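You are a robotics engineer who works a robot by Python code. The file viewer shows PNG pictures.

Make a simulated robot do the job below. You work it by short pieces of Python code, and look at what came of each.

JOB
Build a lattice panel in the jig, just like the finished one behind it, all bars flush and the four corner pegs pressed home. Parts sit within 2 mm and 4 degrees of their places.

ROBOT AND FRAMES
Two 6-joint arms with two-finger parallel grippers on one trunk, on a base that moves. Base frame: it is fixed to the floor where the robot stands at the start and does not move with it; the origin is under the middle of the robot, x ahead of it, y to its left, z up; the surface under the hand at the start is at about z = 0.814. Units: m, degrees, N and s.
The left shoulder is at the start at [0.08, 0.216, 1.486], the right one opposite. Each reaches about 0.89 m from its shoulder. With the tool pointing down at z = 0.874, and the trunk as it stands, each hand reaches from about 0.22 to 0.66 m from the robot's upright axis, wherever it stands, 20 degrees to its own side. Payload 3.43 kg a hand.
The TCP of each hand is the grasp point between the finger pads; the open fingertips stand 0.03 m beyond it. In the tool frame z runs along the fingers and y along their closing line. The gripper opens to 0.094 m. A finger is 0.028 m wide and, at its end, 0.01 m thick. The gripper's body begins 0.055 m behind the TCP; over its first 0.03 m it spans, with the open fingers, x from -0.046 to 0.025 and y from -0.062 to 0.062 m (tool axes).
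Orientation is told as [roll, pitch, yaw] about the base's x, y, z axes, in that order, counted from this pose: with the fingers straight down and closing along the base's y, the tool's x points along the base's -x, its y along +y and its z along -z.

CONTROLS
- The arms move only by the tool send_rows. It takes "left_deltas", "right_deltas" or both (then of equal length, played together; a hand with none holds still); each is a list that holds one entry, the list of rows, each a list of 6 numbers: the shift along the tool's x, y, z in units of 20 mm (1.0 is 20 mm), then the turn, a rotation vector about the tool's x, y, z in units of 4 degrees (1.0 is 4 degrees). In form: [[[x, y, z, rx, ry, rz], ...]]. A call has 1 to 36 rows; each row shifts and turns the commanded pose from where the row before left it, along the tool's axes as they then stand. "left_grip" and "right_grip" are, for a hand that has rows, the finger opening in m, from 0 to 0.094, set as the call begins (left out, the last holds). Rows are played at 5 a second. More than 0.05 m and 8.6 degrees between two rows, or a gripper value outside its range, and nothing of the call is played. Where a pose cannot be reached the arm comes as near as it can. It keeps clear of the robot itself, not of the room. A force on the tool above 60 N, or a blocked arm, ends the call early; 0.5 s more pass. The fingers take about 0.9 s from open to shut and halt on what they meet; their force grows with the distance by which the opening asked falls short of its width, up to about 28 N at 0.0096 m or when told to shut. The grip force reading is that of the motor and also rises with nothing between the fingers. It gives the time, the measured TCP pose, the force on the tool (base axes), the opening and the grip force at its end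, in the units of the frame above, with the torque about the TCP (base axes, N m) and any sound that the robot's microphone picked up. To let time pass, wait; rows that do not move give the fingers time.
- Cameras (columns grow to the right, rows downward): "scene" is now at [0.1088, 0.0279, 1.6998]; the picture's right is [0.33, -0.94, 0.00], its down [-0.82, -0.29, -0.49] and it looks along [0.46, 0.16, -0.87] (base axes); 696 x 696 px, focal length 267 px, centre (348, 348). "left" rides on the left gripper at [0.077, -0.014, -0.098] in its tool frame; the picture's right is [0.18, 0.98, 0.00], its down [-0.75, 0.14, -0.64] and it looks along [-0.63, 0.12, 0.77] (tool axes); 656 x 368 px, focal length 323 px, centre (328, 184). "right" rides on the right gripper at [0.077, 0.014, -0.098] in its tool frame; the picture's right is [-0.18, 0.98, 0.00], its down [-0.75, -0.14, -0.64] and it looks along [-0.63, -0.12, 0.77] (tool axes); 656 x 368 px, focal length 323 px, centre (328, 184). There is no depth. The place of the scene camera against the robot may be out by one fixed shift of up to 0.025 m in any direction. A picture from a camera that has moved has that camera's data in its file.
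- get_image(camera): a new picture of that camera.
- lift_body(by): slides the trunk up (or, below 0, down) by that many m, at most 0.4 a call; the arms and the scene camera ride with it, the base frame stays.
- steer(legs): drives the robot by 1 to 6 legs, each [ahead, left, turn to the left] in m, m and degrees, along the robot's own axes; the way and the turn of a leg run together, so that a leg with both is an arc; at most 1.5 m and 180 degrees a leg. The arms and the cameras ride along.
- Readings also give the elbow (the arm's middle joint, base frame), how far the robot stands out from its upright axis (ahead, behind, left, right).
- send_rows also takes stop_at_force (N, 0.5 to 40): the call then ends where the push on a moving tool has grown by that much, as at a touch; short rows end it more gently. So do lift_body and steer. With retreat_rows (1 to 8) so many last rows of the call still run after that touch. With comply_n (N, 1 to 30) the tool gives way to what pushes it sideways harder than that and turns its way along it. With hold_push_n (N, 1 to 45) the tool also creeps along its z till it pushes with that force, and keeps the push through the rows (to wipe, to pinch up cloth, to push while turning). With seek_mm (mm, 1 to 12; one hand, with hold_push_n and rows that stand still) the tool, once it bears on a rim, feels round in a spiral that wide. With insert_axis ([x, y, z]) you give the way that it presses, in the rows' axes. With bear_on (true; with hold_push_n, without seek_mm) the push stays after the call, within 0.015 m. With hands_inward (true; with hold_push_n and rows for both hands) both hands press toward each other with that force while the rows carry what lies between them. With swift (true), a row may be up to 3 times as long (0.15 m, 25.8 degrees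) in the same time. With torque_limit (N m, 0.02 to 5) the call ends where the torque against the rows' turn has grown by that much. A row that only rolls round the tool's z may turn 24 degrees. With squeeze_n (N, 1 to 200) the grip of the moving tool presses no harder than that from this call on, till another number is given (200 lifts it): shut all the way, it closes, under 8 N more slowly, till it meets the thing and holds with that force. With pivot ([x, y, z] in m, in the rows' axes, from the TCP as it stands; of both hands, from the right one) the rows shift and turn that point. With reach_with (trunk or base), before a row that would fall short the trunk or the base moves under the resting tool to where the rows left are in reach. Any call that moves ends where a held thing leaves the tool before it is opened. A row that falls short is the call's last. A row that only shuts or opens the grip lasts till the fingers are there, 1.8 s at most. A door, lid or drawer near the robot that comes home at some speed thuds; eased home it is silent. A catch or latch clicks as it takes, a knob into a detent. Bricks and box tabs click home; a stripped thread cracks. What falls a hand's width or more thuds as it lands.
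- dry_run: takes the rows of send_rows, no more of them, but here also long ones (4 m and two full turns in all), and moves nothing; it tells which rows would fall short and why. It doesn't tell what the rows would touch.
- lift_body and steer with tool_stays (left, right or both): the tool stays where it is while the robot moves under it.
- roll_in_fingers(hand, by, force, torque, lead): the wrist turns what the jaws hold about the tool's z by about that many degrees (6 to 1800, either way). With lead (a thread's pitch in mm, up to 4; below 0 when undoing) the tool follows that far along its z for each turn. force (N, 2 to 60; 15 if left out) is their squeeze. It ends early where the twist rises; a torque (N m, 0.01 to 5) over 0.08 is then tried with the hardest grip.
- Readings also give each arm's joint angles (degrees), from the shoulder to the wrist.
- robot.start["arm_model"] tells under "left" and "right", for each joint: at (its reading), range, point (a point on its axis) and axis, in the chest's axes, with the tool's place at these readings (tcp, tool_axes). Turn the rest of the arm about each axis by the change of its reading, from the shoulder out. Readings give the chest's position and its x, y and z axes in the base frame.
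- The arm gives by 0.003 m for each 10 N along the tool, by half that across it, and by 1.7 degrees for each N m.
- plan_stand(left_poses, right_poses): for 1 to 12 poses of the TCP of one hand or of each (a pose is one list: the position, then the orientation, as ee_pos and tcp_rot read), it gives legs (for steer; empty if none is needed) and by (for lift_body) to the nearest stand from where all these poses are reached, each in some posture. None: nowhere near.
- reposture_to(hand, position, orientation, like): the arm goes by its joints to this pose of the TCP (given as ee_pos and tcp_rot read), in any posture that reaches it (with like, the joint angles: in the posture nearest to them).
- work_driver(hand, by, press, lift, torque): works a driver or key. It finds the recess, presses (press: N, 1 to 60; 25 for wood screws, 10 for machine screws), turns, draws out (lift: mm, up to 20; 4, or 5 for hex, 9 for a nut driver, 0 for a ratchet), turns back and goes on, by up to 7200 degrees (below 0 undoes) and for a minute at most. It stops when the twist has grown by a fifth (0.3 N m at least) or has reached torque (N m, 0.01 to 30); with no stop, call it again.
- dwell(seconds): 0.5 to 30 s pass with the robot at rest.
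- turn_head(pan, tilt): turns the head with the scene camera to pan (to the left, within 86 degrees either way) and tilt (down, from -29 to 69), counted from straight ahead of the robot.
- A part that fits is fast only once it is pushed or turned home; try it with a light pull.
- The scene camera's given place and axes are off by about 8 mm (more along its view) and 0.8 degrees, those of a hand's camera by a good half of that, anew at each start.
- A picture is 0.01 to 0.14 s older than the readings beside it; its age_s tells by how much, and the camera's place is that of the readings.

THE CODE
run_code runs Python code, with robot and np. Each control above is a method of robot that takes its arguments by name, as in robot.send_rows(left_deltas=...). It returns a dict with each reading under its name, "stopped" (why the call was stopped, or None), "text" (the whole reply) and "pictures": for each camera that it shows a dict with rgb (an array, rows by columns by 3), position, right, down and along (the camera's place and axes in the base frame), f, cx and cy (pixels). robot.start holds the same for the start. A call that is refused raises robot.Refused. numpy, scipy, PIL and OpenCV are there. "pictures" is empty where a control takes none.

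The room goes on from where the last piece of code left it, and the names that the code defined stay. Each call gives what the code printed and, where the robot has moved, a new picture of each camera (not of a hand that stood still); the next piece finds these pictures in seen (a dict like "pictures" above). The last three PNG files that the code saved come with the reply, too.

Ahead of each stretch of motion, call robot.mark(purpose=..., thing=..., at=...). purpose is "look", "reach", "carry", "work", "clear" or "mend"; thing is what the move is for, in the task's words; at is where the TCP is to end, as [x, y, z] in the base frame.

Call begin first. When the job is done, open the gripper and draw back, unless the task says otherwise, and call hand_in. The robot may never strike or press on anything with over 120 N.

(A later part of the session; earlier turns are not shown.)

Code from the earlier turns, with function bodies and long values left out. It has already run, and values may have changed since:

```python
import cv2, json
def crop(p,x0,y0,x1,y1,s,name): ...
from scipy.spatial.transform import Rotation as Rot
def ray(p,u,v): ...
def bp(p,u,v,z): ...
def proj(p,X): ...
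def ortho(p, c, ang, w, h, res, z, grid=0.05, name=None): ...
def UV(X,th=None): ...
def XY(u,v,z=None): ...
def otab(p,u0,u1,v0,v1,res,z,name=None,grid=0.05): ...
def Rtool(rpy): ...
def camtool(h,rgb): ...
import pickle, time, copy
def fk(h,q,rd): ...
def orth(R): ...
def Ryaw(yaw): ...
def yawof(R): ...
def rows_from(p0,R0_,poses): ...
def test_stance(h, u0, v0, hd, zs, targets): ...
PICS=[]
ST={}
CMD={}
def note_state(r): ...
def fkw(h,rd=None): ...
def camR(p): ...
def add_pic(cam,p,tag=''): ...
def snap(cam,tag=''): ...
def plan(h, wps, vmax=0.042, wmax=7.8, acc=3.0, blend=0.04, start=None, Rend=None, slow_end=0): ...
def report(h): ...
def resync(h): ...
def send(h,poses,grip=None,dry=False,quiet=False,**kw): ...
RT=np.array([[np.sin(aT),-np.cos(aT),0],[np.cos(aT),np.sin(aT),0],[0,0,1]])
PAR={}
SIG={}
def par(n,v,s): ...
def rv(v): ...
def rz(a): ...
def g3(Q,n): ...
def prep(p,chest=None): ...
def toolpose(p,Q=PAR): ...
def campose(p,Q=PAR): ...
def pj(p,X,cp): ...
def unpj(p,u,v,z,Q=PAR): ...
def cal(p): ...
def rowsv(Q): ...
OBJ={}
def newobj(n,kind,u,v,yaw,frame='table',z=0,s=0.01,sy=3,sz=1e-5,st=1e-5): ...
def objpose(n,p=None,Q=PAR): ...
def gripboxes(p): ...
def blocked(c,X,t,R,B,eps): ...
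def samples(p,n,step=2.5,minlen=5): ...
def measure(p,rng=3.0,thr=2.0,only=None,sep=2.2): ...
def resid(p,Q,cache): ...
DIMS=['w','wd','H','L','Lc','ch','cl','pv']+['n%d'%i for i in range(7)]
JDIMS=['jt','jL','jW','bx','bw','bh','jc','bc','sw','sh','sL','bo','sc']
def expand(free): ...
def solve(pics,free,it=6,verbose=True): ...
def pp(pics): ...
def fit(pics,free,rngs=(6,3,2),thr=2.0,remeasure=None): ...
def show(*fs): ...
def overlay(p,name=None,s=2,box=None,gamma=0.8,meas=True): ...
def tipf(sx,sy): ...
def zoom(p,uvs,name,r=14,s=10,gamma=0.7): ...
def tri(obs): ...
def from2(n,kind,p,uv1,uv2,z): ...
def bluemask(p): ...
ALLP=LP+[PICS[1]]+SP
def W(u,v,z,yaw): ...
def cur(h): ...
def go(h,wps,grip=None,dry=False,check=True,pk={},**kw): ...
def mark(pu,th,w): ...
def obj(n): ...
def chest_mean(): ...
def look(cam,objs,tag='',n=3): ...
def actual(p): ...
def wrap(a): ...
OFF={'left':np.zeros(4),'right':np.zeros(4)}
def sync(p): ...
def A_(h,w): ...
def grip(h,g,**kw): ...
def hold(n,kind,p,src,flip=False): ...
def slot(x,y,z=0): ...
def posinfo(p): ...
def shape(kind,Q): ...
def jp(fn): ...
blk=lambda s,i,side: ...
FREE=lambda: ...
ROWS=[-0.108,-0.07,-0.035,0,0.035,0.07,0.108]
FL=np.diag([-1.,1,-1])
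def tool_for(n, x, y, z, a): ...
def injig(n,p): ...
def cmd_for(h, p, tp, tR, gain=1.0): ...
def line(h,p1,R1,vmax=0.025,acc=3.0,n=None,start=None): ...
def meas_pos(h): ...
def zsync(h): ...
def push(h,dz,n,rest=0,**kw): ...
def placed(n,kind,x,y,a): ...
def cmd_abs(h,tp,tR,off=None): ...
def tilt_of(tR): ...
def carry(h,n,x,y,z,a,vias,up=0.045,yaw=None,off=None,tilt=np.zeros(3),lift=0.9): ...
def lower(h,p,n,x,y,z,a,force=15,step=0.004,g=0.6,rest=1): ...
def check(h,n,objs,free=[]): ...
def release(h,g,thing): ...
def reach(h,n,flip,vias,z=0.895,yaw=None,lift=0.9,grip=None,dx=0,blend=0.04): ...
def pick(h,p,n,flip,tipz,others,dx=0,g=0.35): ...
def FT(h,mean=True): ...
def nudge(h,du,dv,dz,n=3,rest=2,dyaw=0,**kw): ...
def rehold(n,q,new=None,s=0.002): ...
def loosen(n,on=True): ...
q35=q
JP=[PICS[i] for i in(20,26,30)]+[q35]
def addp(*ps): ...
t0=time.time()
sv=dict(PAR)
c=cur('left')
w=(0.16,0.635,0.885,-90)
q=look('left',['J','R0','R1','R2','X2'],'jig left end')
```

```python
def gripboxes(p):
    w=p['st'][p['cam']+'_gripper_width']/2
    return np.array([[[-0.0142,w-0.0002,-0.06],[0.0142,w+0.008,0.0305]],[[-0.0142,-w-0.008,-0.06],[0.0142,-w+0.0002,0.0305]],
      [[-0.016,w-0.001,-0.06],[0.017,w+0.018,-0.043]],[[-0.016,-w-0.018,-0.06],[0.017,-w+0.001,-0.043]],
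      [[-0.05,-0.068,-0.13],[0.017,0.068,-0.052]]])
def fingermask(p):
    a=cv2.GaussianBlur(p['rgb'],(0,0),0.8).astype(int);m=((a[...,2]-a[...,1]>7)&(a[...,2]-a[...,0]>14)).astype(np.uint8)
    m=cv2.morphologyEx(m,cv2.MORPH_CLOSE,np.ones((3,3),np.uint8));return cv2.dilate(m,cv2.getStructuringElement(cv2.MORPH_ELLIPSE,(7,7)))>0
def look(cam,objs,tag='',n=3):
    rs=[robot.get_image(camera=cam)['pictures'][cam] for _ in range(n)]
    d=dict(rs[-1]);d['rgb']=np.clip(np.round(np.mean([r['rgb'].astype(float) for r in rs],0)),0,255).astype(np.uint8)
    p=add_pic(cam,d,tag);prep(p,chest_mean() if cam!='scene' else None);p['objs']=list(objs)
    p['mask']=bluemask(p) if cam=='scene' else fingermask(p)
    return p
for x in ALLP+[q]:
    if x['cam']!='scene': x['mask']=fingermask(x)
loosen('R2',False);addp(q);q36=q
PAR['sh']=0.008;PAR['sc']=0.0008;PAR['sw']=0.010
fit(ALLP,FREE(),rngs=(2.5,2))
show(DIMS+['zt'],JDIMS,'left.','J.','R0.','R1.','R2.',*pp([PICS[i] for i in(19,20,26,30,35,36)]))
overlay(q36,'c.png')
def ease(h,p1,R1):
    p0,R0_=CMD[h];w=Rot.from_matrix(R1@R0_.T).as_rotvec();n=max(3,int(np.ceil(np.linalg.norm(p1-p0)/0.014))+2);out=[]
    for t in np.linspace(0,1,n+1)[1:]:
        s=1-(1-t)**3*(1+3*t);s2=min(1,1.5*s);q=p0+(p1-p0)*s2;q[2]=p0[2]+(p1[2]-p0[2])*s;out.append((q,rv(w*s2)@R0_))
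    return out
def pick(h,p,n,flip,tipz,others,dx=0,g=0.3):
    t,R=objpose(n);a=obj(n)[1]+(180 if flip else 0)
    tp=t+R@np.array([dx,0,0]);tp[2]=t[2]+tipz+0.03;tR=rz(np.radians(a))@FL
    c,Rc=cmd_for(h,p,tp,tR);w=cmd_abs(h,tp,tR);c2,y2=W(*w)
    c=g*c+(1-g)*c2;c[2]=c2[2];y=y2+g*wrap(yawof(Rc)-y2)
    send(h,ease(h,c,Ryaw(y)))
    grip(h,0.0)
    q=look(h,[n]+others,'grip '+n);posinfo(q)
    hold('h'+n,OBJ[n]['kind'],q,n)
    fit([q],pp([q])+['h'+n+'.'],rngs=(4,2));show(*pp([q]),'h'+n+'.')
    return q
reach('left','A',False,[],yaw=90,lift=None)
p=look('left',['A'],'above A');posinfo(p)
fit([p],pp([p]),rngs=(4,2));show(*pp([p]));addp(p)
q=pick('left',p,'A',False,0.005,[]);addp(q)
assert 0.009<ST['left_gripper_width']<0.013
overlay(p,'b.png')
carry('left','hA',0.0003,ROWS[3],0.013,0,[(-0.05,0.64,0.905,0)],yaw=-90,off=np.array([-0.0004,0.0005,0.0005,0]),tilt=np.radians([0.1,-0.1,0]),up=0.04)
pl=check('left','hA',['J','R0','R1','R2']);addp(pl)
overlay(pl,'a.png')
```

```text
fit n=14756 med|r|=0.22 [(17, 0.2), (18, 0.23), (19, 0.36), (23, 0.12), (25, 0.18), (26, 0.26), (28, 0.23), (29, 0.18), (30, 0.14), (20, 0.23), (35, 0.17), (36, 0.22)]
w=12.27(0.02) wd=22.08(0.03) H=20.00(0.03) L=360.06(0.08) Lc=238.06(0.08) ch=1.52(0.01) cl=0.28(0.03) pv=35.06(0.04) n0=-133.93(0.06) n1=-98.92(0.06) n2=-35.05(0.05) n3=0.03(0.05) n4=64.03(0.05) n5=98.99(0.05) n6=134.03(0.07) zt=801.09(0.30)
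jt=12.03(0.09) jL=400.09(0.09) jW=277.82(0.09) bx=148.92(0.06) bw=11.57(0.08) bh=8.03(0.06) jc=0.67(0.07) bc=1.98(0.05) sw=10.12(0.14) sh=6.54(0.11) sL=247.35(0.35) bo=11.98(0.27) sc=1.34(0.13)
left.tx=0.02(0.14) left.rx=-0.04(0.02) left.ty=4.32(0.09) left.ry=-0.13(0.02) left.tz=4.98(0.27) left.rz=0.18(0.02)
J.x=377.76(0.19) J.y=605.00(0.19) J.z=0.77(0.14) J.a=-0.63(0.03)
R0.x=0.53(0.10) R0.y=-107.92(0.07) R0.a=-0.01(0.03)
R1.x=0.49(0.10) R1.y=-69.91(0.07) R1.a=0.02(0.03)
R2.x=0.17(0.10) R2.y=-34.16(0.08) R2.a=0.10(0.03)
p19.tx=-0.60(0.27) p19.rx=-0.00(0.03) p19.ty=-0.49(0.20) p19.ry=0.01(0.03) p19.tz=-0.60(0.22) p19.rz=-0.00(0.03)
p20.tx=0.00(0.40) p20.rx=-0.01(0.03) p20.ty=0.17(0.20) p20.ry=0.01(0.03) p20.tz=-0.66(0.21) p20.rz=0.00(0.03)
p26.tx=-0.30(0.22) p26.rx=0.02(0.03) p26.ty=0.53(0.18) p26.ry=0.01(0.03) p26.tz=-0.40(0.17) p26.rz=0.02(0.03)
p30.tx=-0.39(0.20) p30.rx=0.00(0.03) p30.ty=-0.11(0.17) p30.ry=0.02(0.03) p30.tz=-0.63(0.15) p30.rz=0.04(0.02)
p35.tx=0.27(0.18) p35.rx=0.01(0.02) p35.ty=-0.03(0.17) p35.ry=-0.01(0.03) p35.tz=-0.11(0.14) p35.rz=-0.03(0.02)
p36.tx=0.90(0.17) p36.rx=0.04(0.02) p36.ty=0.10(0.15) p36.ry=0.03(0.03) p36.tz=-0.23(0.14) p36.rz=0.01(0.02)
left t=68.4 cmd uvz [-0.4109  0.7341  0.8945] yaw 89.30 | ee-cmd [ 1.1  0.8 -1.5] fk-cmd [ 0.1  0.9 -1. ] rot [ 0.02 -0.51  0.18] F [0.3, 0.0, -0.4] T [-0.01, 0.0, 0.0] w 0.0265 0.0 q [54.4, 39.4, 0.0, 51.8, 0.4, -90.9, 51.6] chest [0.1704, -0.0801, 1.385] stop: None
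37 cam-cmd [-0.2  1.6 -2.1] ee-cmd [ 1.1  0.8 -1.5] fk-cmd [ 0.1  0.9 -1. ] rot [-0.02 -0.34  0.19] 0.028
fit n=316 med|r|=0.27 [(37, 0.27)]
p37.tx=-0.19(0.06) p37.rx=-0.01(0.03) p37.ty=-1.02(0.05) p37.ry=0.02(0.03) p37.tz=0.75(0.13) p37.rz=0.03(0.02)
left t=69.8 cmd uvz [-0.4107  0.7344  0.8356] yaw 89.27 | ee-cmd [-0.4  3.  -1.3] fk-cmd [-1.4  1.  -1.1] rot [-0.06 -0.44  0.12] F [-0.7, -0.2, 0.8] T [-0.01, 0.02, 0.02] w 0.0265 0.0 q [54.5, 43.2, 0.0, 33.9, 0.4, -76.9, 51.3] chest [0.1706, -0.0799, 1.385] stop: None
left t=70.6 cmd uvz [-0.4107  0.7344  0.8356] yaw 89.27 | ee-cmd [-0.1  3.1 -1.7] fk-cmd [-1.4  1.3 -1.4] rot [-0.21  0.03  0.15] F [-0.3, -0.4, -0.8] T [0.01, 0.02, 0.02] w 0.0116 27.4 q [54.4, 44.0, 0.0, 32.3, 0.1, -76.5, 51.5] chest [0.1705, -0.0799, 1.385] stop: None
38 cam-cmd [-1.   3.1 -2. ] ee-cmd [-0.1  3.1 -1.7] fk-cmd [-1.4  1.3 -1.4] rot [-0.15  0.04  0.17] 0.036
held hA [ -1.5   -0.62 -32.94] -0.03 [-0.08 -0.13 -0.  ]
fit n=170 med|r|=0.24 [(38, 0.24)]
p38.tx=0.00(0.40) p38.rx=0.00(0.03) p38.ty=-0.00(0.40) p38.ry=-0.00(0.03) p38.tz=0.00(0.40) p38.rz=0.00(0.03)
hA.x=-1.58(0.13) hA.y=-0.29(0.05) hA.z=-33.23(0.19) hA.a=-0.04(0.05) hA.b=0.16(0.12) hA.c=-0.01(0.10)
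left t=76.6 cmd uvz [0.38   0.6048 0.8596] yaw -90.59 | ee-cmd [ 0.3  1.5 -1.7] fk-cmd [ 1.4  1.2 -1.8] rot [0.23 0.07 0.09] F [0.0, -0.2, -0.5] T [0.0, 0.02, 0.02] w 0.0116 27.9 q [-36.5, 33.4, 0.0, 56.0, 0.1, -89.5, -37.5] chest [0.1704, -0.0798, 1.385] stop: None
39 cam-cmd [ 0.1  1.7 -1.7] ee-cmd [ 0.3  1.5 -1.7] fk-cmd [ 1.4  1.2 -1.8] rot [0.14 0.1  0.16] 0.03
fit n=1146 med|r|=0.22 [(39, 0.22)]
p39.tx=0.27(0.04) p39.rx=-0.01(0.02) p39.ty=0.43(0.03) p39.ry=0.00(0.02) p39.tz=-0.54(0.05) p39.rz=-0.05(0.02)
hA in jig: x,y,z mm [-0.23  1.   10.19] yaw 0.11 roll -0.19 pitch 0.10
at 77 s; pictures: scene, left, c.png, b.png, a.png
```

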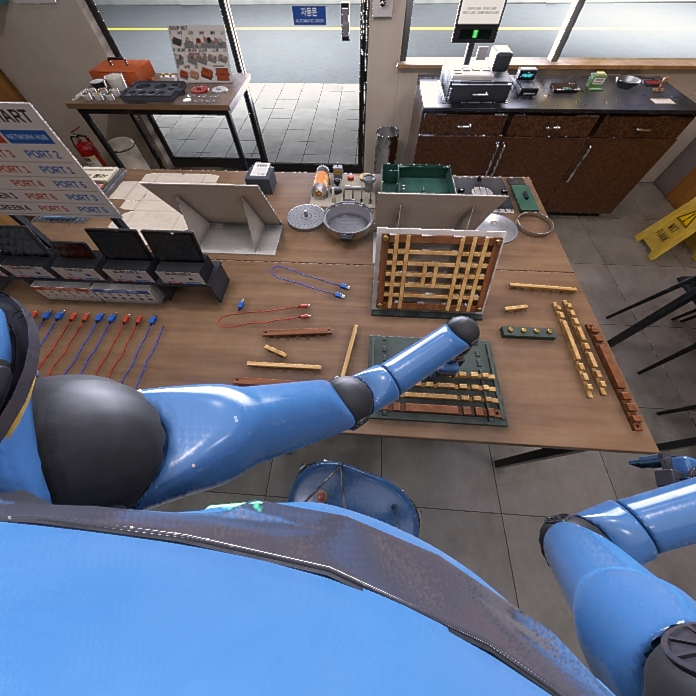

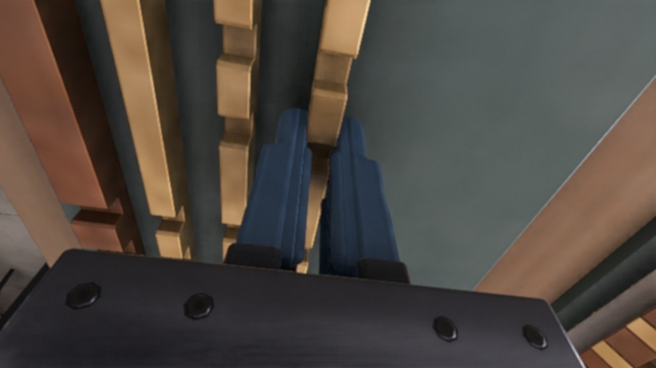

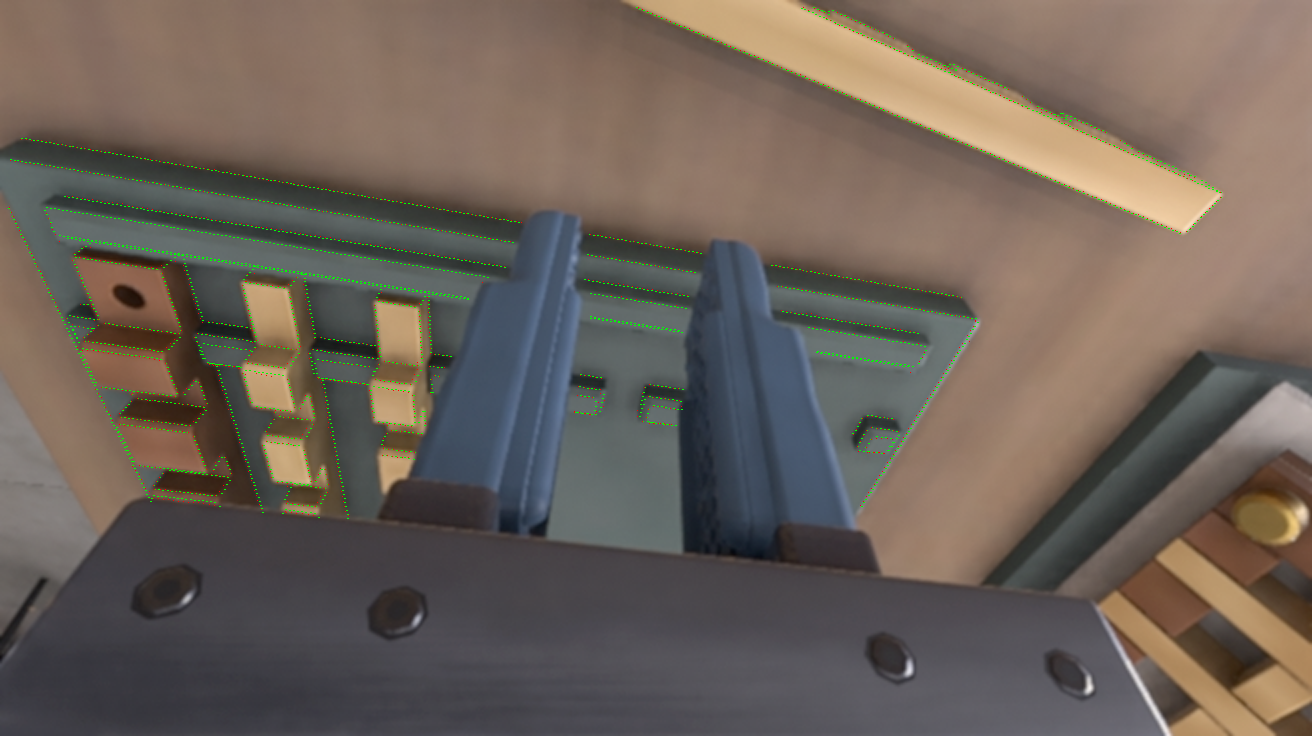

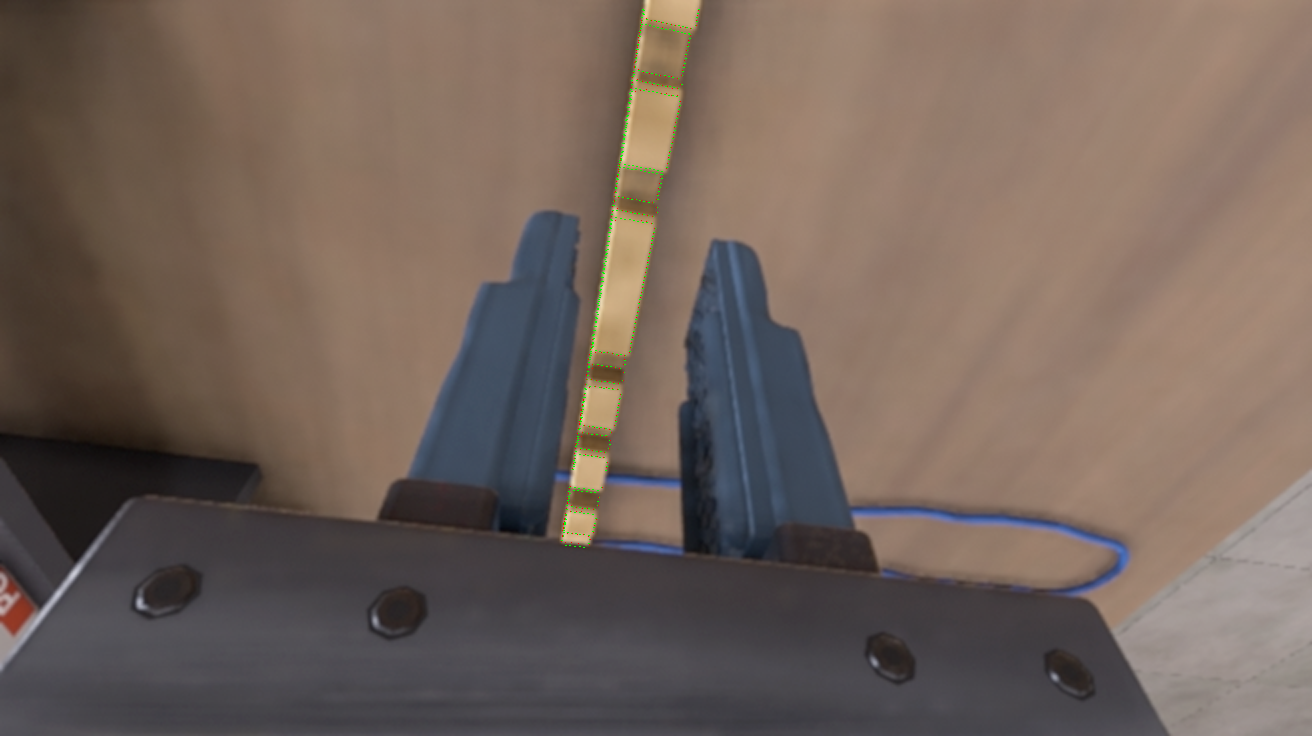

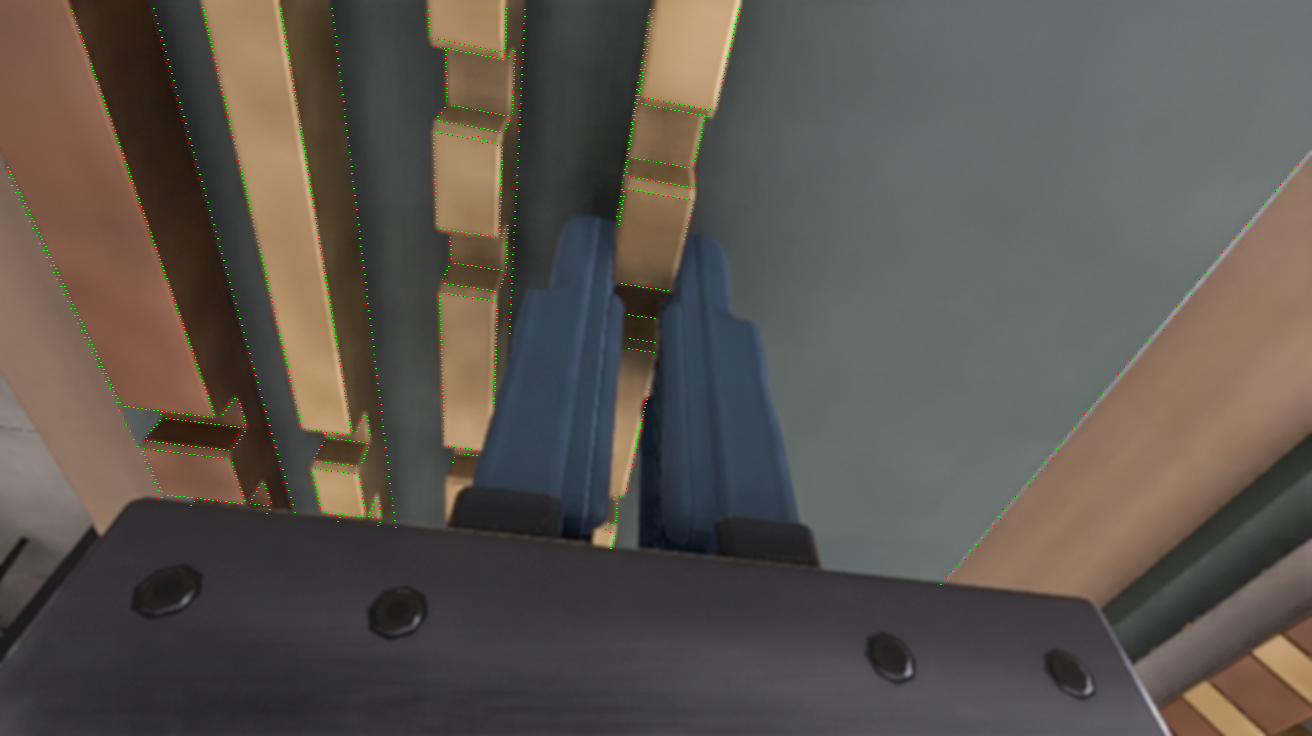

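```python
r=lower('left',pl,'hA',0.0002,ROWS[3]-0.0002,-0.001,0,g=1.0,force=12,step=0.003)
print(FT('left'))
q=check('left','hA',['J','R0','R1','R2'])
```

```text
left t=77.7 cmd uvz [0.3803 0.6034 0.8484] yaw -90.70 | ee-cmd [1.7 1.3 3.4] fk-cmd [2.3 0.8 4.6] rot [-0.46 -0.64  0.2 ] F [-2.1, 1.0, 11.0] T [-0.16, 0.02, -0.05] w 0.0116 28.0 q [-36.5, 33.1, 0.0, 55.3, 0.2, -87.4, -37.5] chest [0.1682, -0.0796, 1.3861] stop: None
(array([-1.56728819, -1.71860633, 11.        ]), array([-0.06564862, -0.14727613, -0.05      ]))
40 cam-cmd [1.1 0.7 3.3] ee-cmd [1.7 1.3 3.4] fk-cmd [2.3 0.8 4.6] rot [-0.52 -0.63  0.26] 0.042
fit n=1206 med|r|=0.17 [(40, 0.17)]
p40.tx=0.02(0.04) p40.rx=-0.01(0.02) p40.ty=0.33(0.03) p40.ry=0.02(0.02) p40.tz=-0.85(0.05) p40.rz=-0.05(0.02)
hA in jig: x,y,z mm [1.23 0.95 4.45] yaw 0.10 roll 0.51 pitch -0.83
at 78 s; pictures: scene, left
```

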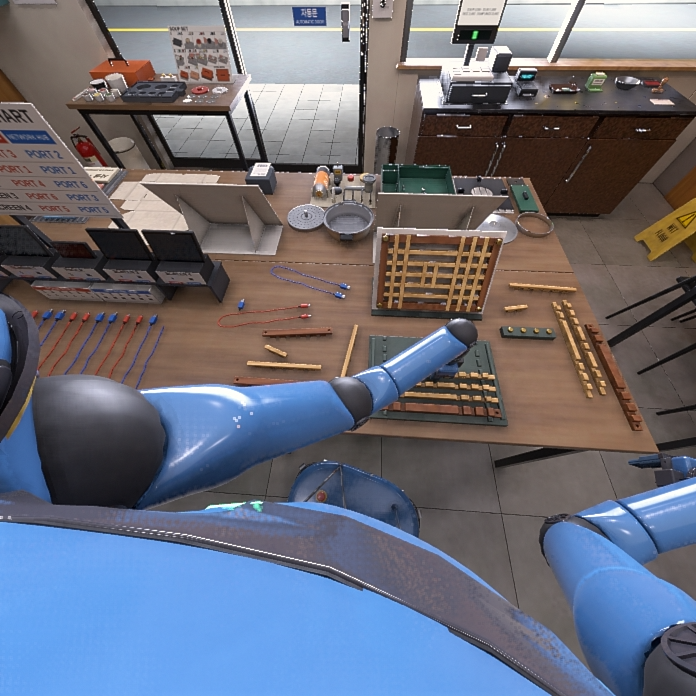

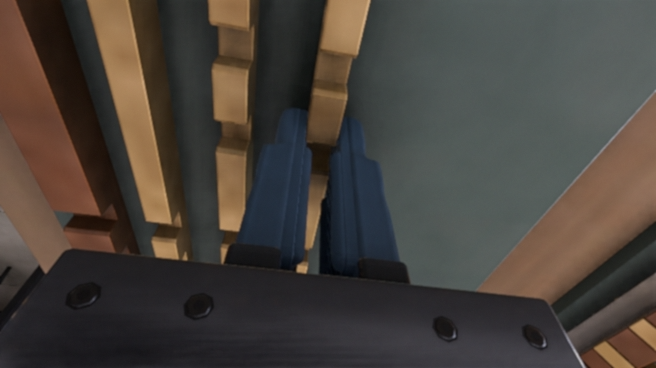

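```python
n2=rehold('hA',q);fit([q],pp([q])+[n2+'.'],rngs=(4,2));show('hA.',n2+'.');injig(n2,q)
release('left',0.026,'long bar with middle notches');report('left')
placed('R3','mid',0,ROWS[3],0)
loosen('R3');PAR['R3.z']=0.002
q=look('left',['J','R0','R1','R2','R3'],'R3 released');posinfo(q)
fit([q],pp([q])+['R3.'],rngs=(6,4,2));show(*pp([q]),'R3.')
overlay(q,'a.png',s=3,box=(100,0,560,300))
```

```text
fit n=1198 med|r|=0.15 [(40, 0.15)]
hA.x=-1.58(0.13) hA.y=-0.29(0.05) hA.z=-33.23(0.19) hA.a=-0.04(0.05) hA.b=0.16(0.12) hA.c=-0.01(0.10)
hA_40.x=-1.66(0.20) hA_40.y=-0.13(0.07) hA_40.z=-33.14(0.26) hA_40.a=0.04(0.06) hA_40.b=0.24(0.18) hA_40.c=-0.07(0.17)
hA_40 in jig: x,y,z mm [1.15 1.11 4.53] yaw 0.18 roll 0.44 pitch -0.75
left t=79.4 cmd uvz [0.3803 0.6034 0.8484] yaw -90.70 | ee-cmd [2.4 2.  2.9] fk-cmd [2.2 0.1 4.7] rot [-0.62 -0.28  0.3 ] F [-0.7, -0.4, -0.9] T [0.0, -0.01, -0.03] w 0.0263 0.0 q [-36.4, 33.0, 0.0, 55.6, 0.5, -87.7, -37.5] chest [0.1696, -0.0808, 1.3865] stop: None
41 cam-cmd [1.7 1.8 5. ] ee-cmd [2.4 2.  2.9] fk-cmd [2.2 0.1 4.7] rot [-0.59 -0.31  0.35] 0.036
fit n=1084 med|r|=0.14 [(41, 0.14)]
p41.tx=0.75(0.04) p41.rx=-0.02(0.02) p41.ty=0.07(0.03) p41.ry=-0.01(0.02) p41.tz=-1.03(0.05) p41.rz=-0.09(0.02)
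R3.x=1.89(0.27) R3.y=1.39(0.10) R3.z=1.37(0.39) R3.a=0.11(0.06) R3.b=-1.43(0.23) R3.c=-1.15(0.33)
at 79 s; pictures: scene, left, a.png
```

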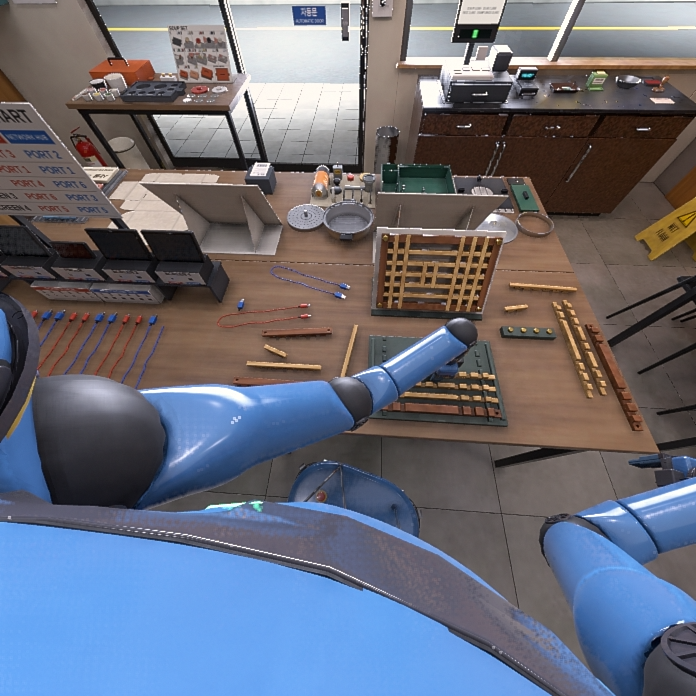

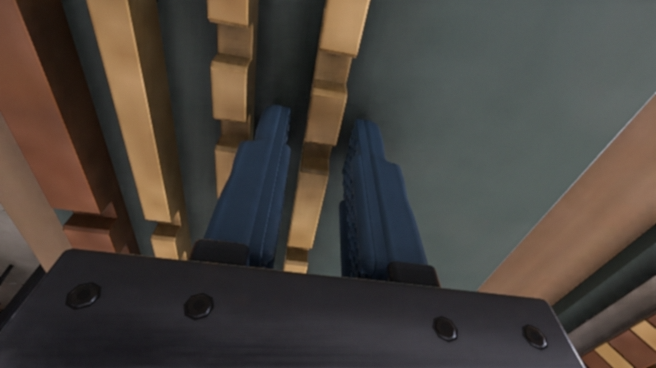

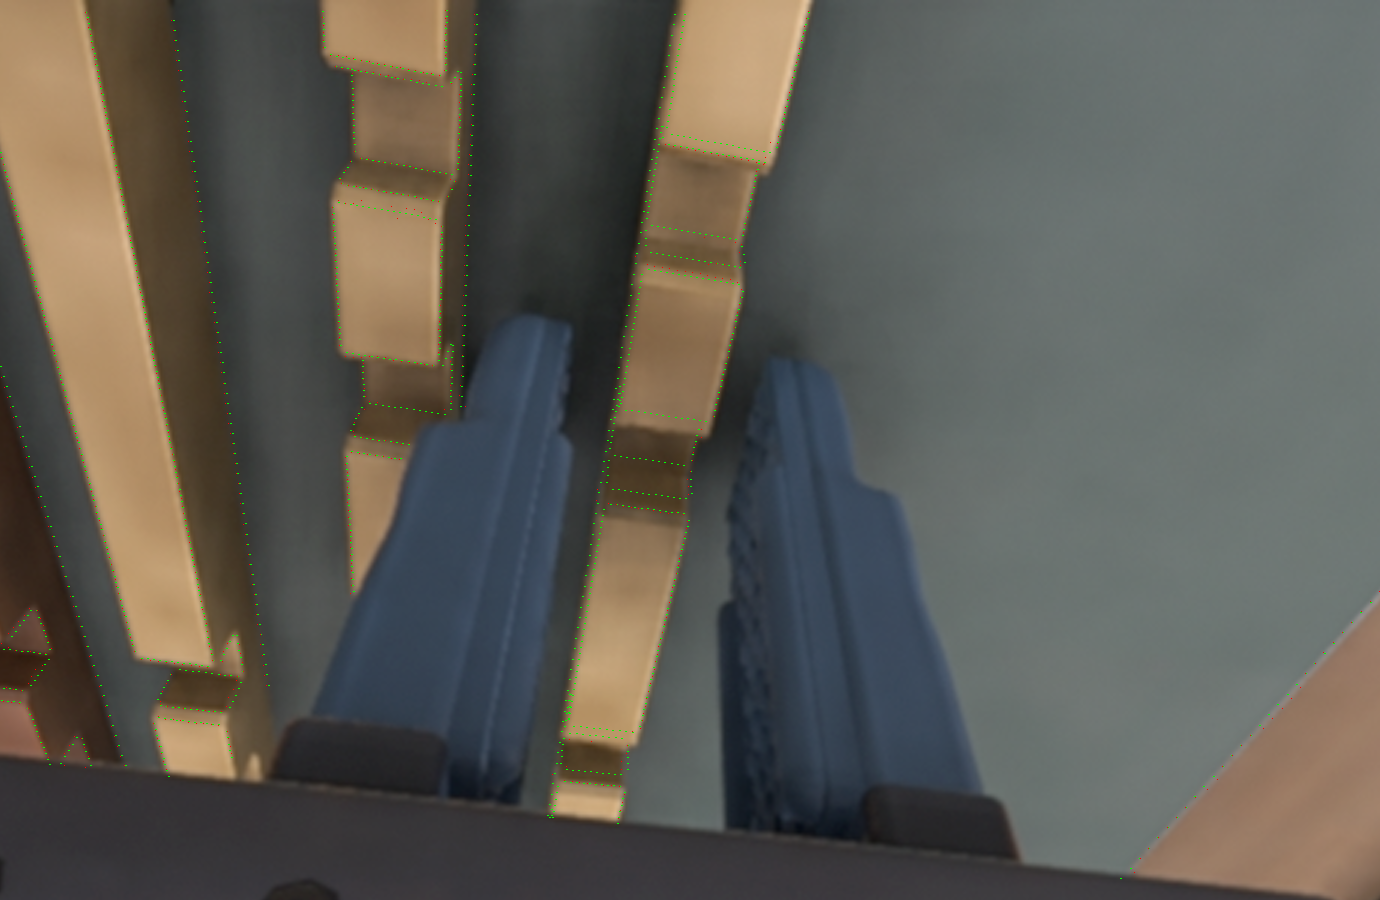

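```python
PAR.update({'R3.x':0.0012,'R3.z':0.004,'R3.b':np.radians(-1.0),'R3.c':0,'R3.y':0.001});SIG['R3.x']=0.002;SIG['R3.y']=0.002
fit([q],pp([q])+['R3.'],rngs=(3,2,2));show(*pp([q]),'R3.')
overlay(q,'a.png',s=3,box=(100,0,560,300))
s=look('scene',['J','R0','R1','R2']);crop(s,440,345,520,430,12,'b.png')
```

```text
fit n=1142 med|r|=0.13 [(41, 0.13)]
p41.tx=0.76(0.04) p41.rx=-0.02(0.02) p41.ty=0.07(0.03) p41.ry=-0.01(0.02) p41.tz=-1.04(0.05) p41.rz=-0.09(0.02)
R3.x=1.67(0.18) R3.y=1.22(0.09) R3.z=4.79(0.24) R3.a=0.22(0.05) R3.b=-0.81(0.14) R3.c=-0.10(0.30)
at 79 s; pictures: a.png, b.png
```

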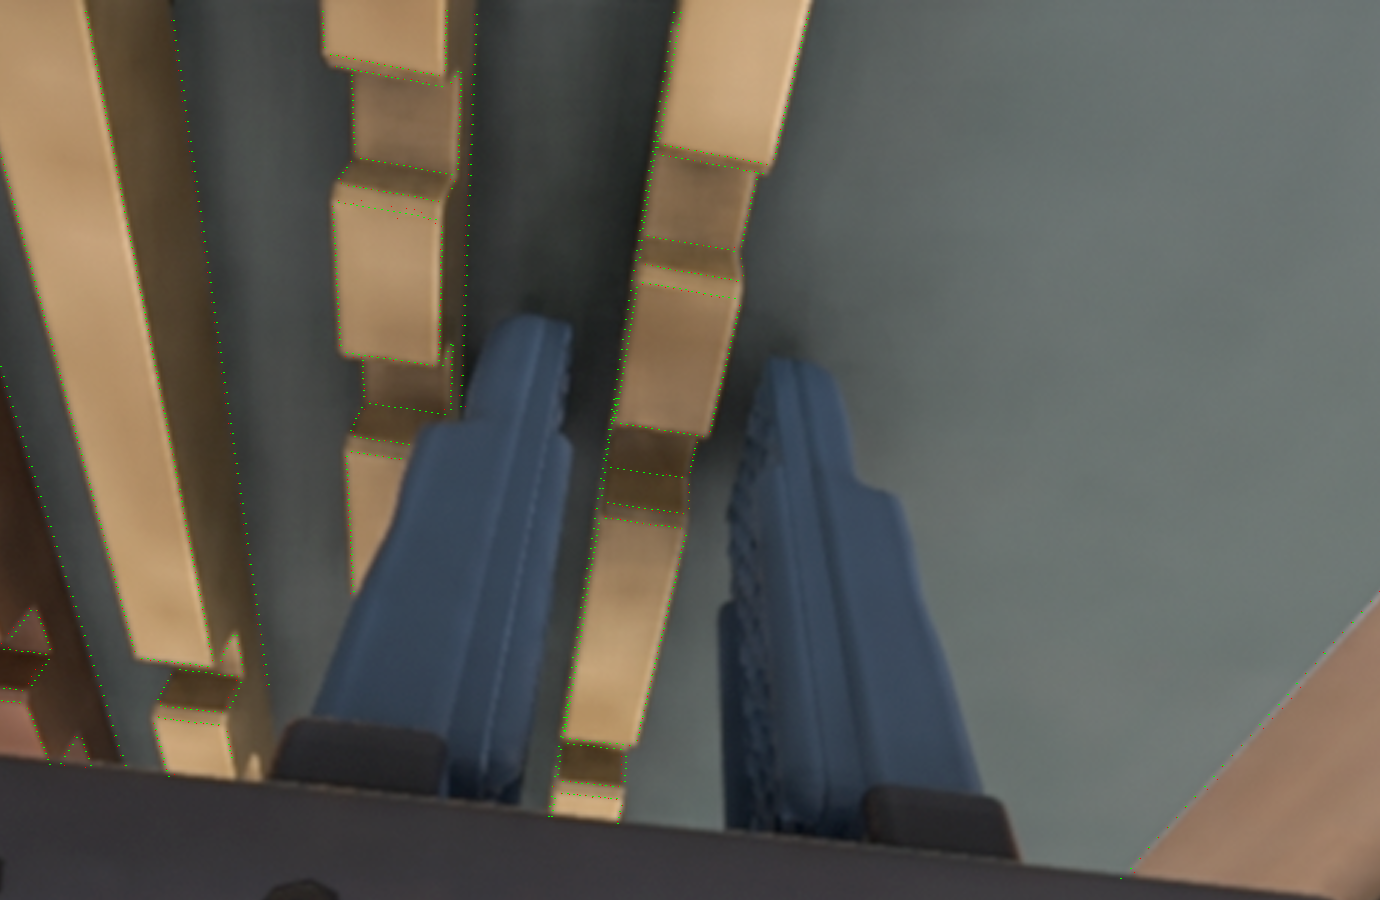

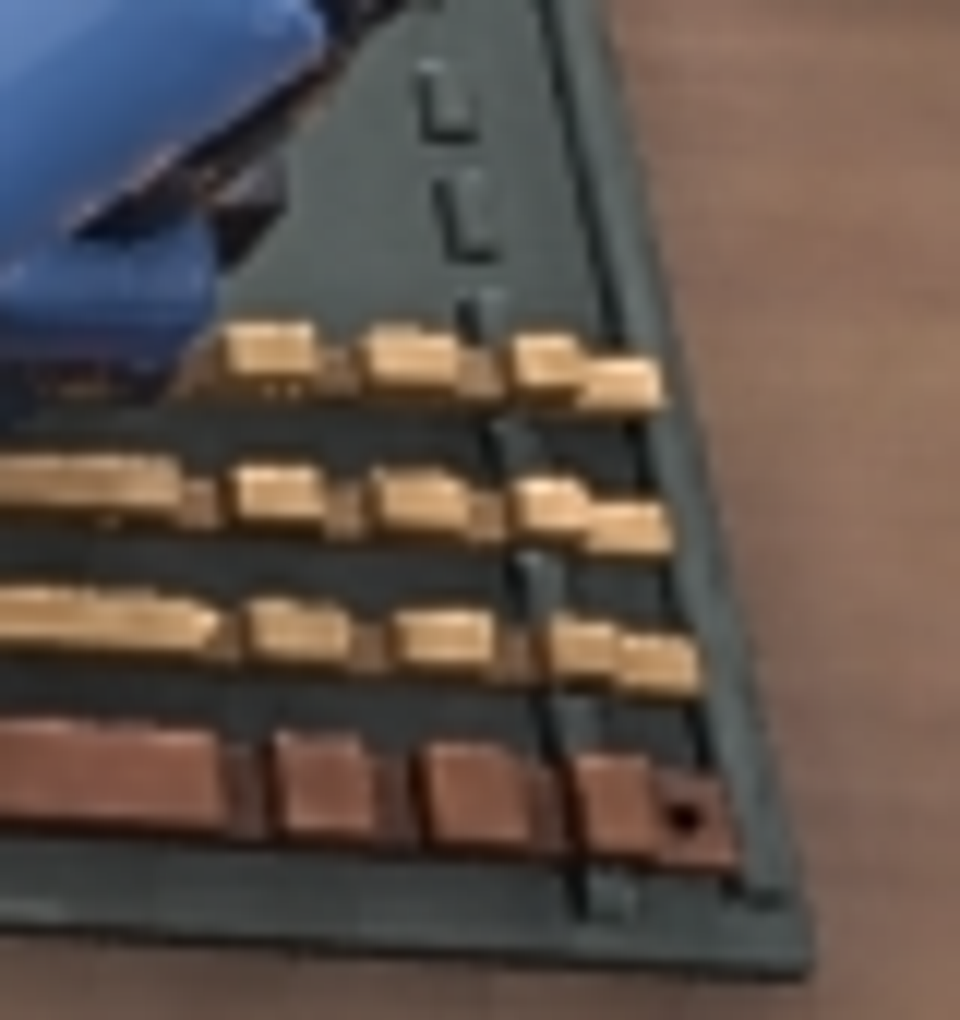

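```python
c=cur('left');mark('mend','long bar with middle notches',(c[0]-0.001,c[1],0.847))
grip('left',0.0)
def seek(h,push=10,mm=3,n=3,**kw):
    r=robot.send_rows(**{h+'_deltas':[[[0.]*6]*n]},hold_push_n=push,**({'seek_mm':mm} if mm else {}),**kw);t0=ST['time'];note_state(r);report(h)
    print('dt %.1f'%(ST['time']-t0),'|',r['text'][:r['text'].find('time:')][:800],'|',r['text'][r['text'].find('head pan'):][25:600]);return r
r=seek('left',10,3)
q=look('left',['J','R0','R1','R2',n2],'R3 seek');posinfo(q)
n3=rehold(n2,q);fit([q],pp([q])+[n3+'.'],rngs=(4,3,2));show(n3+'.');injig(n3,q)
overlay(q,'a.png',s=3,box=(100,0,560,300))
```

```text
left t=80.2 cmd uvz [0.3803 0.6034 0.8484] yaw -90.70 | ee-cmd [2.4 1.8 2.7] fk-cmd [ 1.9 -0.7  4.6] rot [-0.62 -0.29  0.21] F [-0.8, 0.7, 0.6] T [0.0, 0.03, 0.05] w 0.0116 28.4 q [-36.5, 33.1, 0.0, 55.4, 0.5, -87.6, -37.5] chest [0.1695, -0.0807, 1.3865] stop: None
left t=90.8 cmd uvz [0.3803 0.6034 0.8484] yaw -90.70 | ee-cmd [ 1.6  1.5 -1.1] fk-cmd [ 2.   1.  -1.3] rot [0.71 0.3  0.36] F [-3.2, 5.0, 3.6] T [0.08, 0.05, -0.09] w 0.0116 28.1 q [-36.6, 34.2, 0.0, 52.6, -0.2, -87.2, -37.2] chest [0.1688, -0.0803, 1.385] stop: stopped in row 3 (left hand): it sank and bears again, or is held from two sides; the commanded pose is now the measured one
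dt 10.6 |  | .8]
stopped in row 3 (left hand): it sank and bears again, or is held from two sides; the commanded pose is now the measured one
43 cam-cmd [ 0.8  1.1 -1.2] ee-cmd [ 1.6  1.5 -1.1] fk-cmd [ 2.   1.  -1.3] rot [0.63 0.48 0.35] 0.036
fit n=1132 med|r|=0.14 [(43, 0.14)]
hA_40_43.x=-2.07(0.19) hA_40_43.y=-0.13(0.07) hA_40_43.z=-31.95(0.25) hA_40_43.a=-0.21(0.06) hA_40_43.b=-0.07(0.18) hA_40_43.c=-0.04(0.17)
hA_40_43 in jig: x,y,z mm [-0.03  0.78  0.86] yaw 0.04 roll -0.19 pitch 0.36
at 91 s; pictures: scene, left, a.png
```

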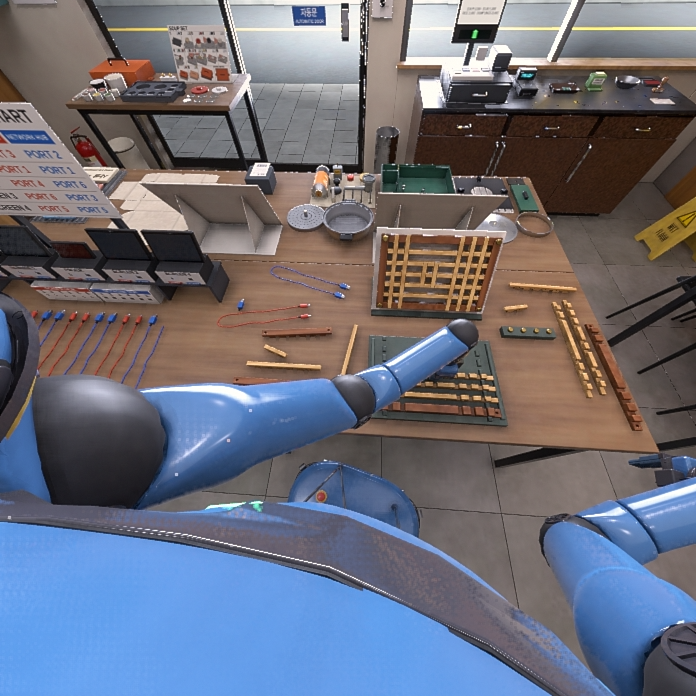

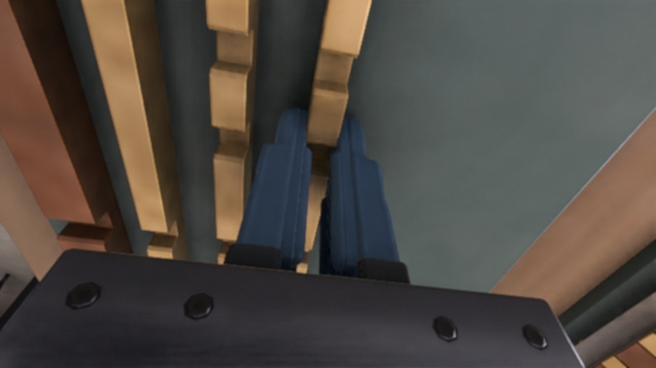

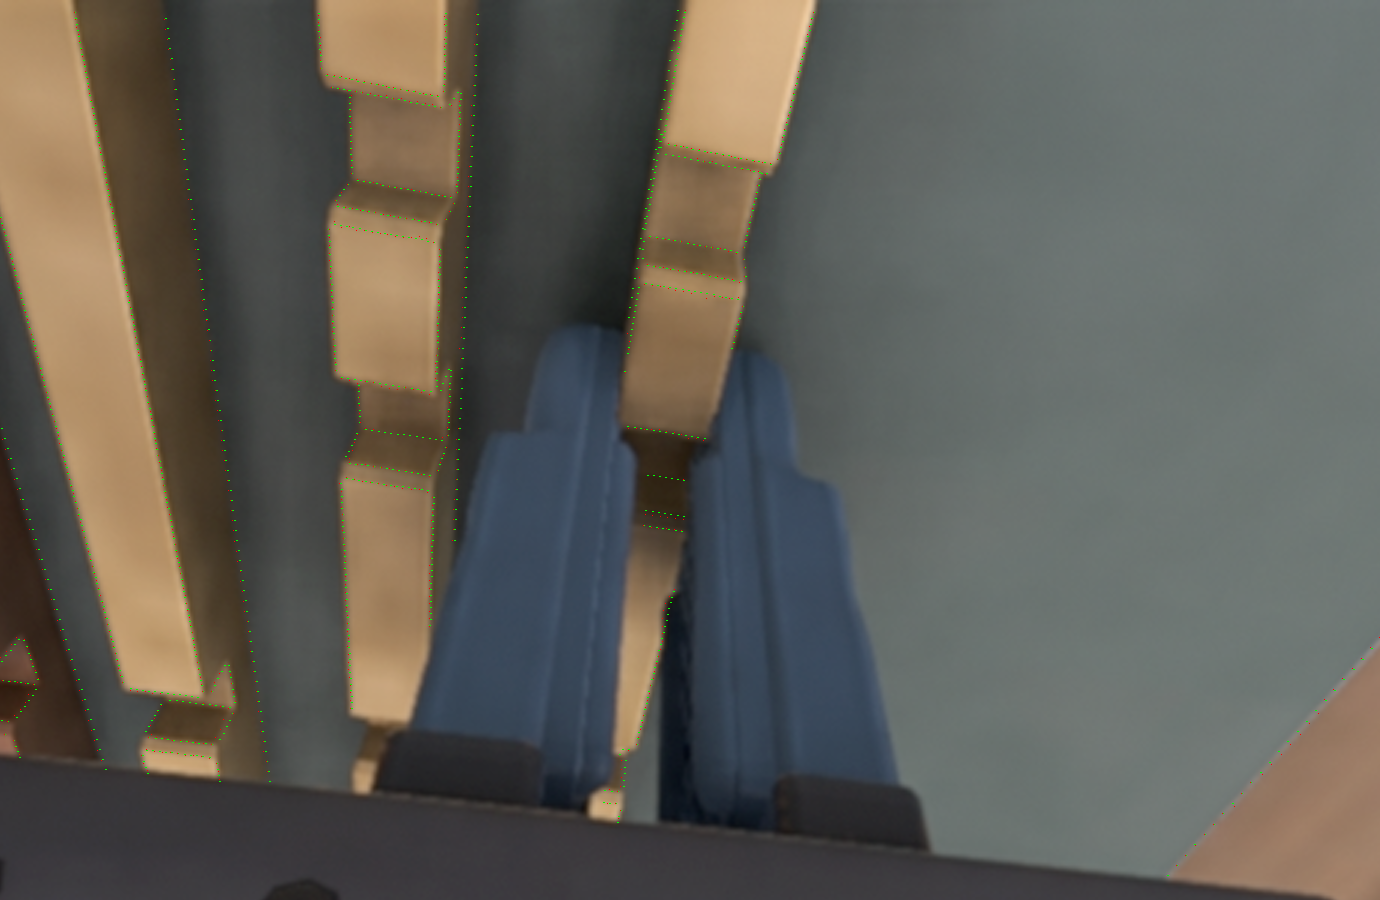

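```python
def resync_pic(p):
    h=p['cam'];t,R=toolpose(p);CMD[h]=(RT.T@t,RT.T@R);OFF[h]=np.zeros(4)
resync_pic(q);q43=q
p=PICS[4];crop(p,440,200,696,520,3.5,'a.png')
for uv in [(504,441),(316,431),(632,283),(636,309),(647,425)]: print(uv,np.round(unpj(p,*uv,0),3))
for uv in [(560,425),(590,413)]:
    print(uv,[np.round(unpj(p,*uv,z),2) for z in(0.4,0.6,0.77)])
for uv in [(660,290),(690,275),(690,340),(670,325)]: print('chair',uv,[np.round(unpj(p,*uv,z),2) for z in(0.45,0.85)])
for uv in [(335,463),(300,480),(295,497),(380,475),(410,500),(415,520)]: print('base',uv,np.round(RT.T@unpj(p,*uv,0.18),3))
for uv in [(643,412),(535,182)]: print('table',np.round(unpj(p,*uv,0.801),3))
for uv in [(398,303),(500,305),(408,228),(516,231)]: print('model',[np.round(unpj(p,*uv,z),3) for z in(0.801,1.05)])
```

```text
(504, 441) [0.921 0.466 0.   ]
(316, 431) [-0.214  0.474  0.   ]
(632, 283) [2.269 1.778 0.   ]
(636, 309) [2.173 1.506 0.   ]
(647, 425) [1.814 0.6   0.   ]
(560, 425) [array([0.98, 0.47, 0.4 ]), array([0.83, 0.41, 0.6 ]), array([0.71, 0.37, 0.77])]
(590, 413) [array([1.15, 0.53, 0.4 ]), array([0.97, 0.47, 0.6 ]), array([0.82, 0.41, 0.77])]
chair (660, 290) [array([1.8 , 1.28, 0.45]), array([1.22, 0.91, 0.85])]
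chair (690, 275) [array([2.05, 1.41, 0.45]), array([1.39, 0.99, 0.85])]
chair (690, 340) [array([1.78, 0.94, 0.45]), array([1.21, 0.67, 0.85])]
chair (670, 325) [array([1.73, 1.03, 0.45]), array([1.17, 0.73, 0.85])]
base (335, 463) [0.246 0.151 0.18 ]
base (300, 480) [0.112 0.29  0.18 ]
base (295, 497) [0.036 0.281 0.18 ]
base (380, 475) [ 0.269 -0.085  0.18 ]
base (410, 500) [ 0.212 -0.253  0.18 ]
base (415, 520) [ 0.14  -0.294  0.18 ]
table [0.967 0.414 0.801]
table [1.012 1.758 0.801]
model [array([0.184, 0.84 , 0.801]), array([0.137, 0.637, 1.05 ])]
model [array([0.604, 0.846, 0.801]), array([0.438, 0.64 , 1.05 ])]
model [array([0.257, 1.326, 0.801]), array([0.189, 0.985, 1.05 ])]
model [array([0.791, 1.319, 0.801]), array([0.573, 0.98 , 1.05 ])]
at 91 s; pictures: a.png
```

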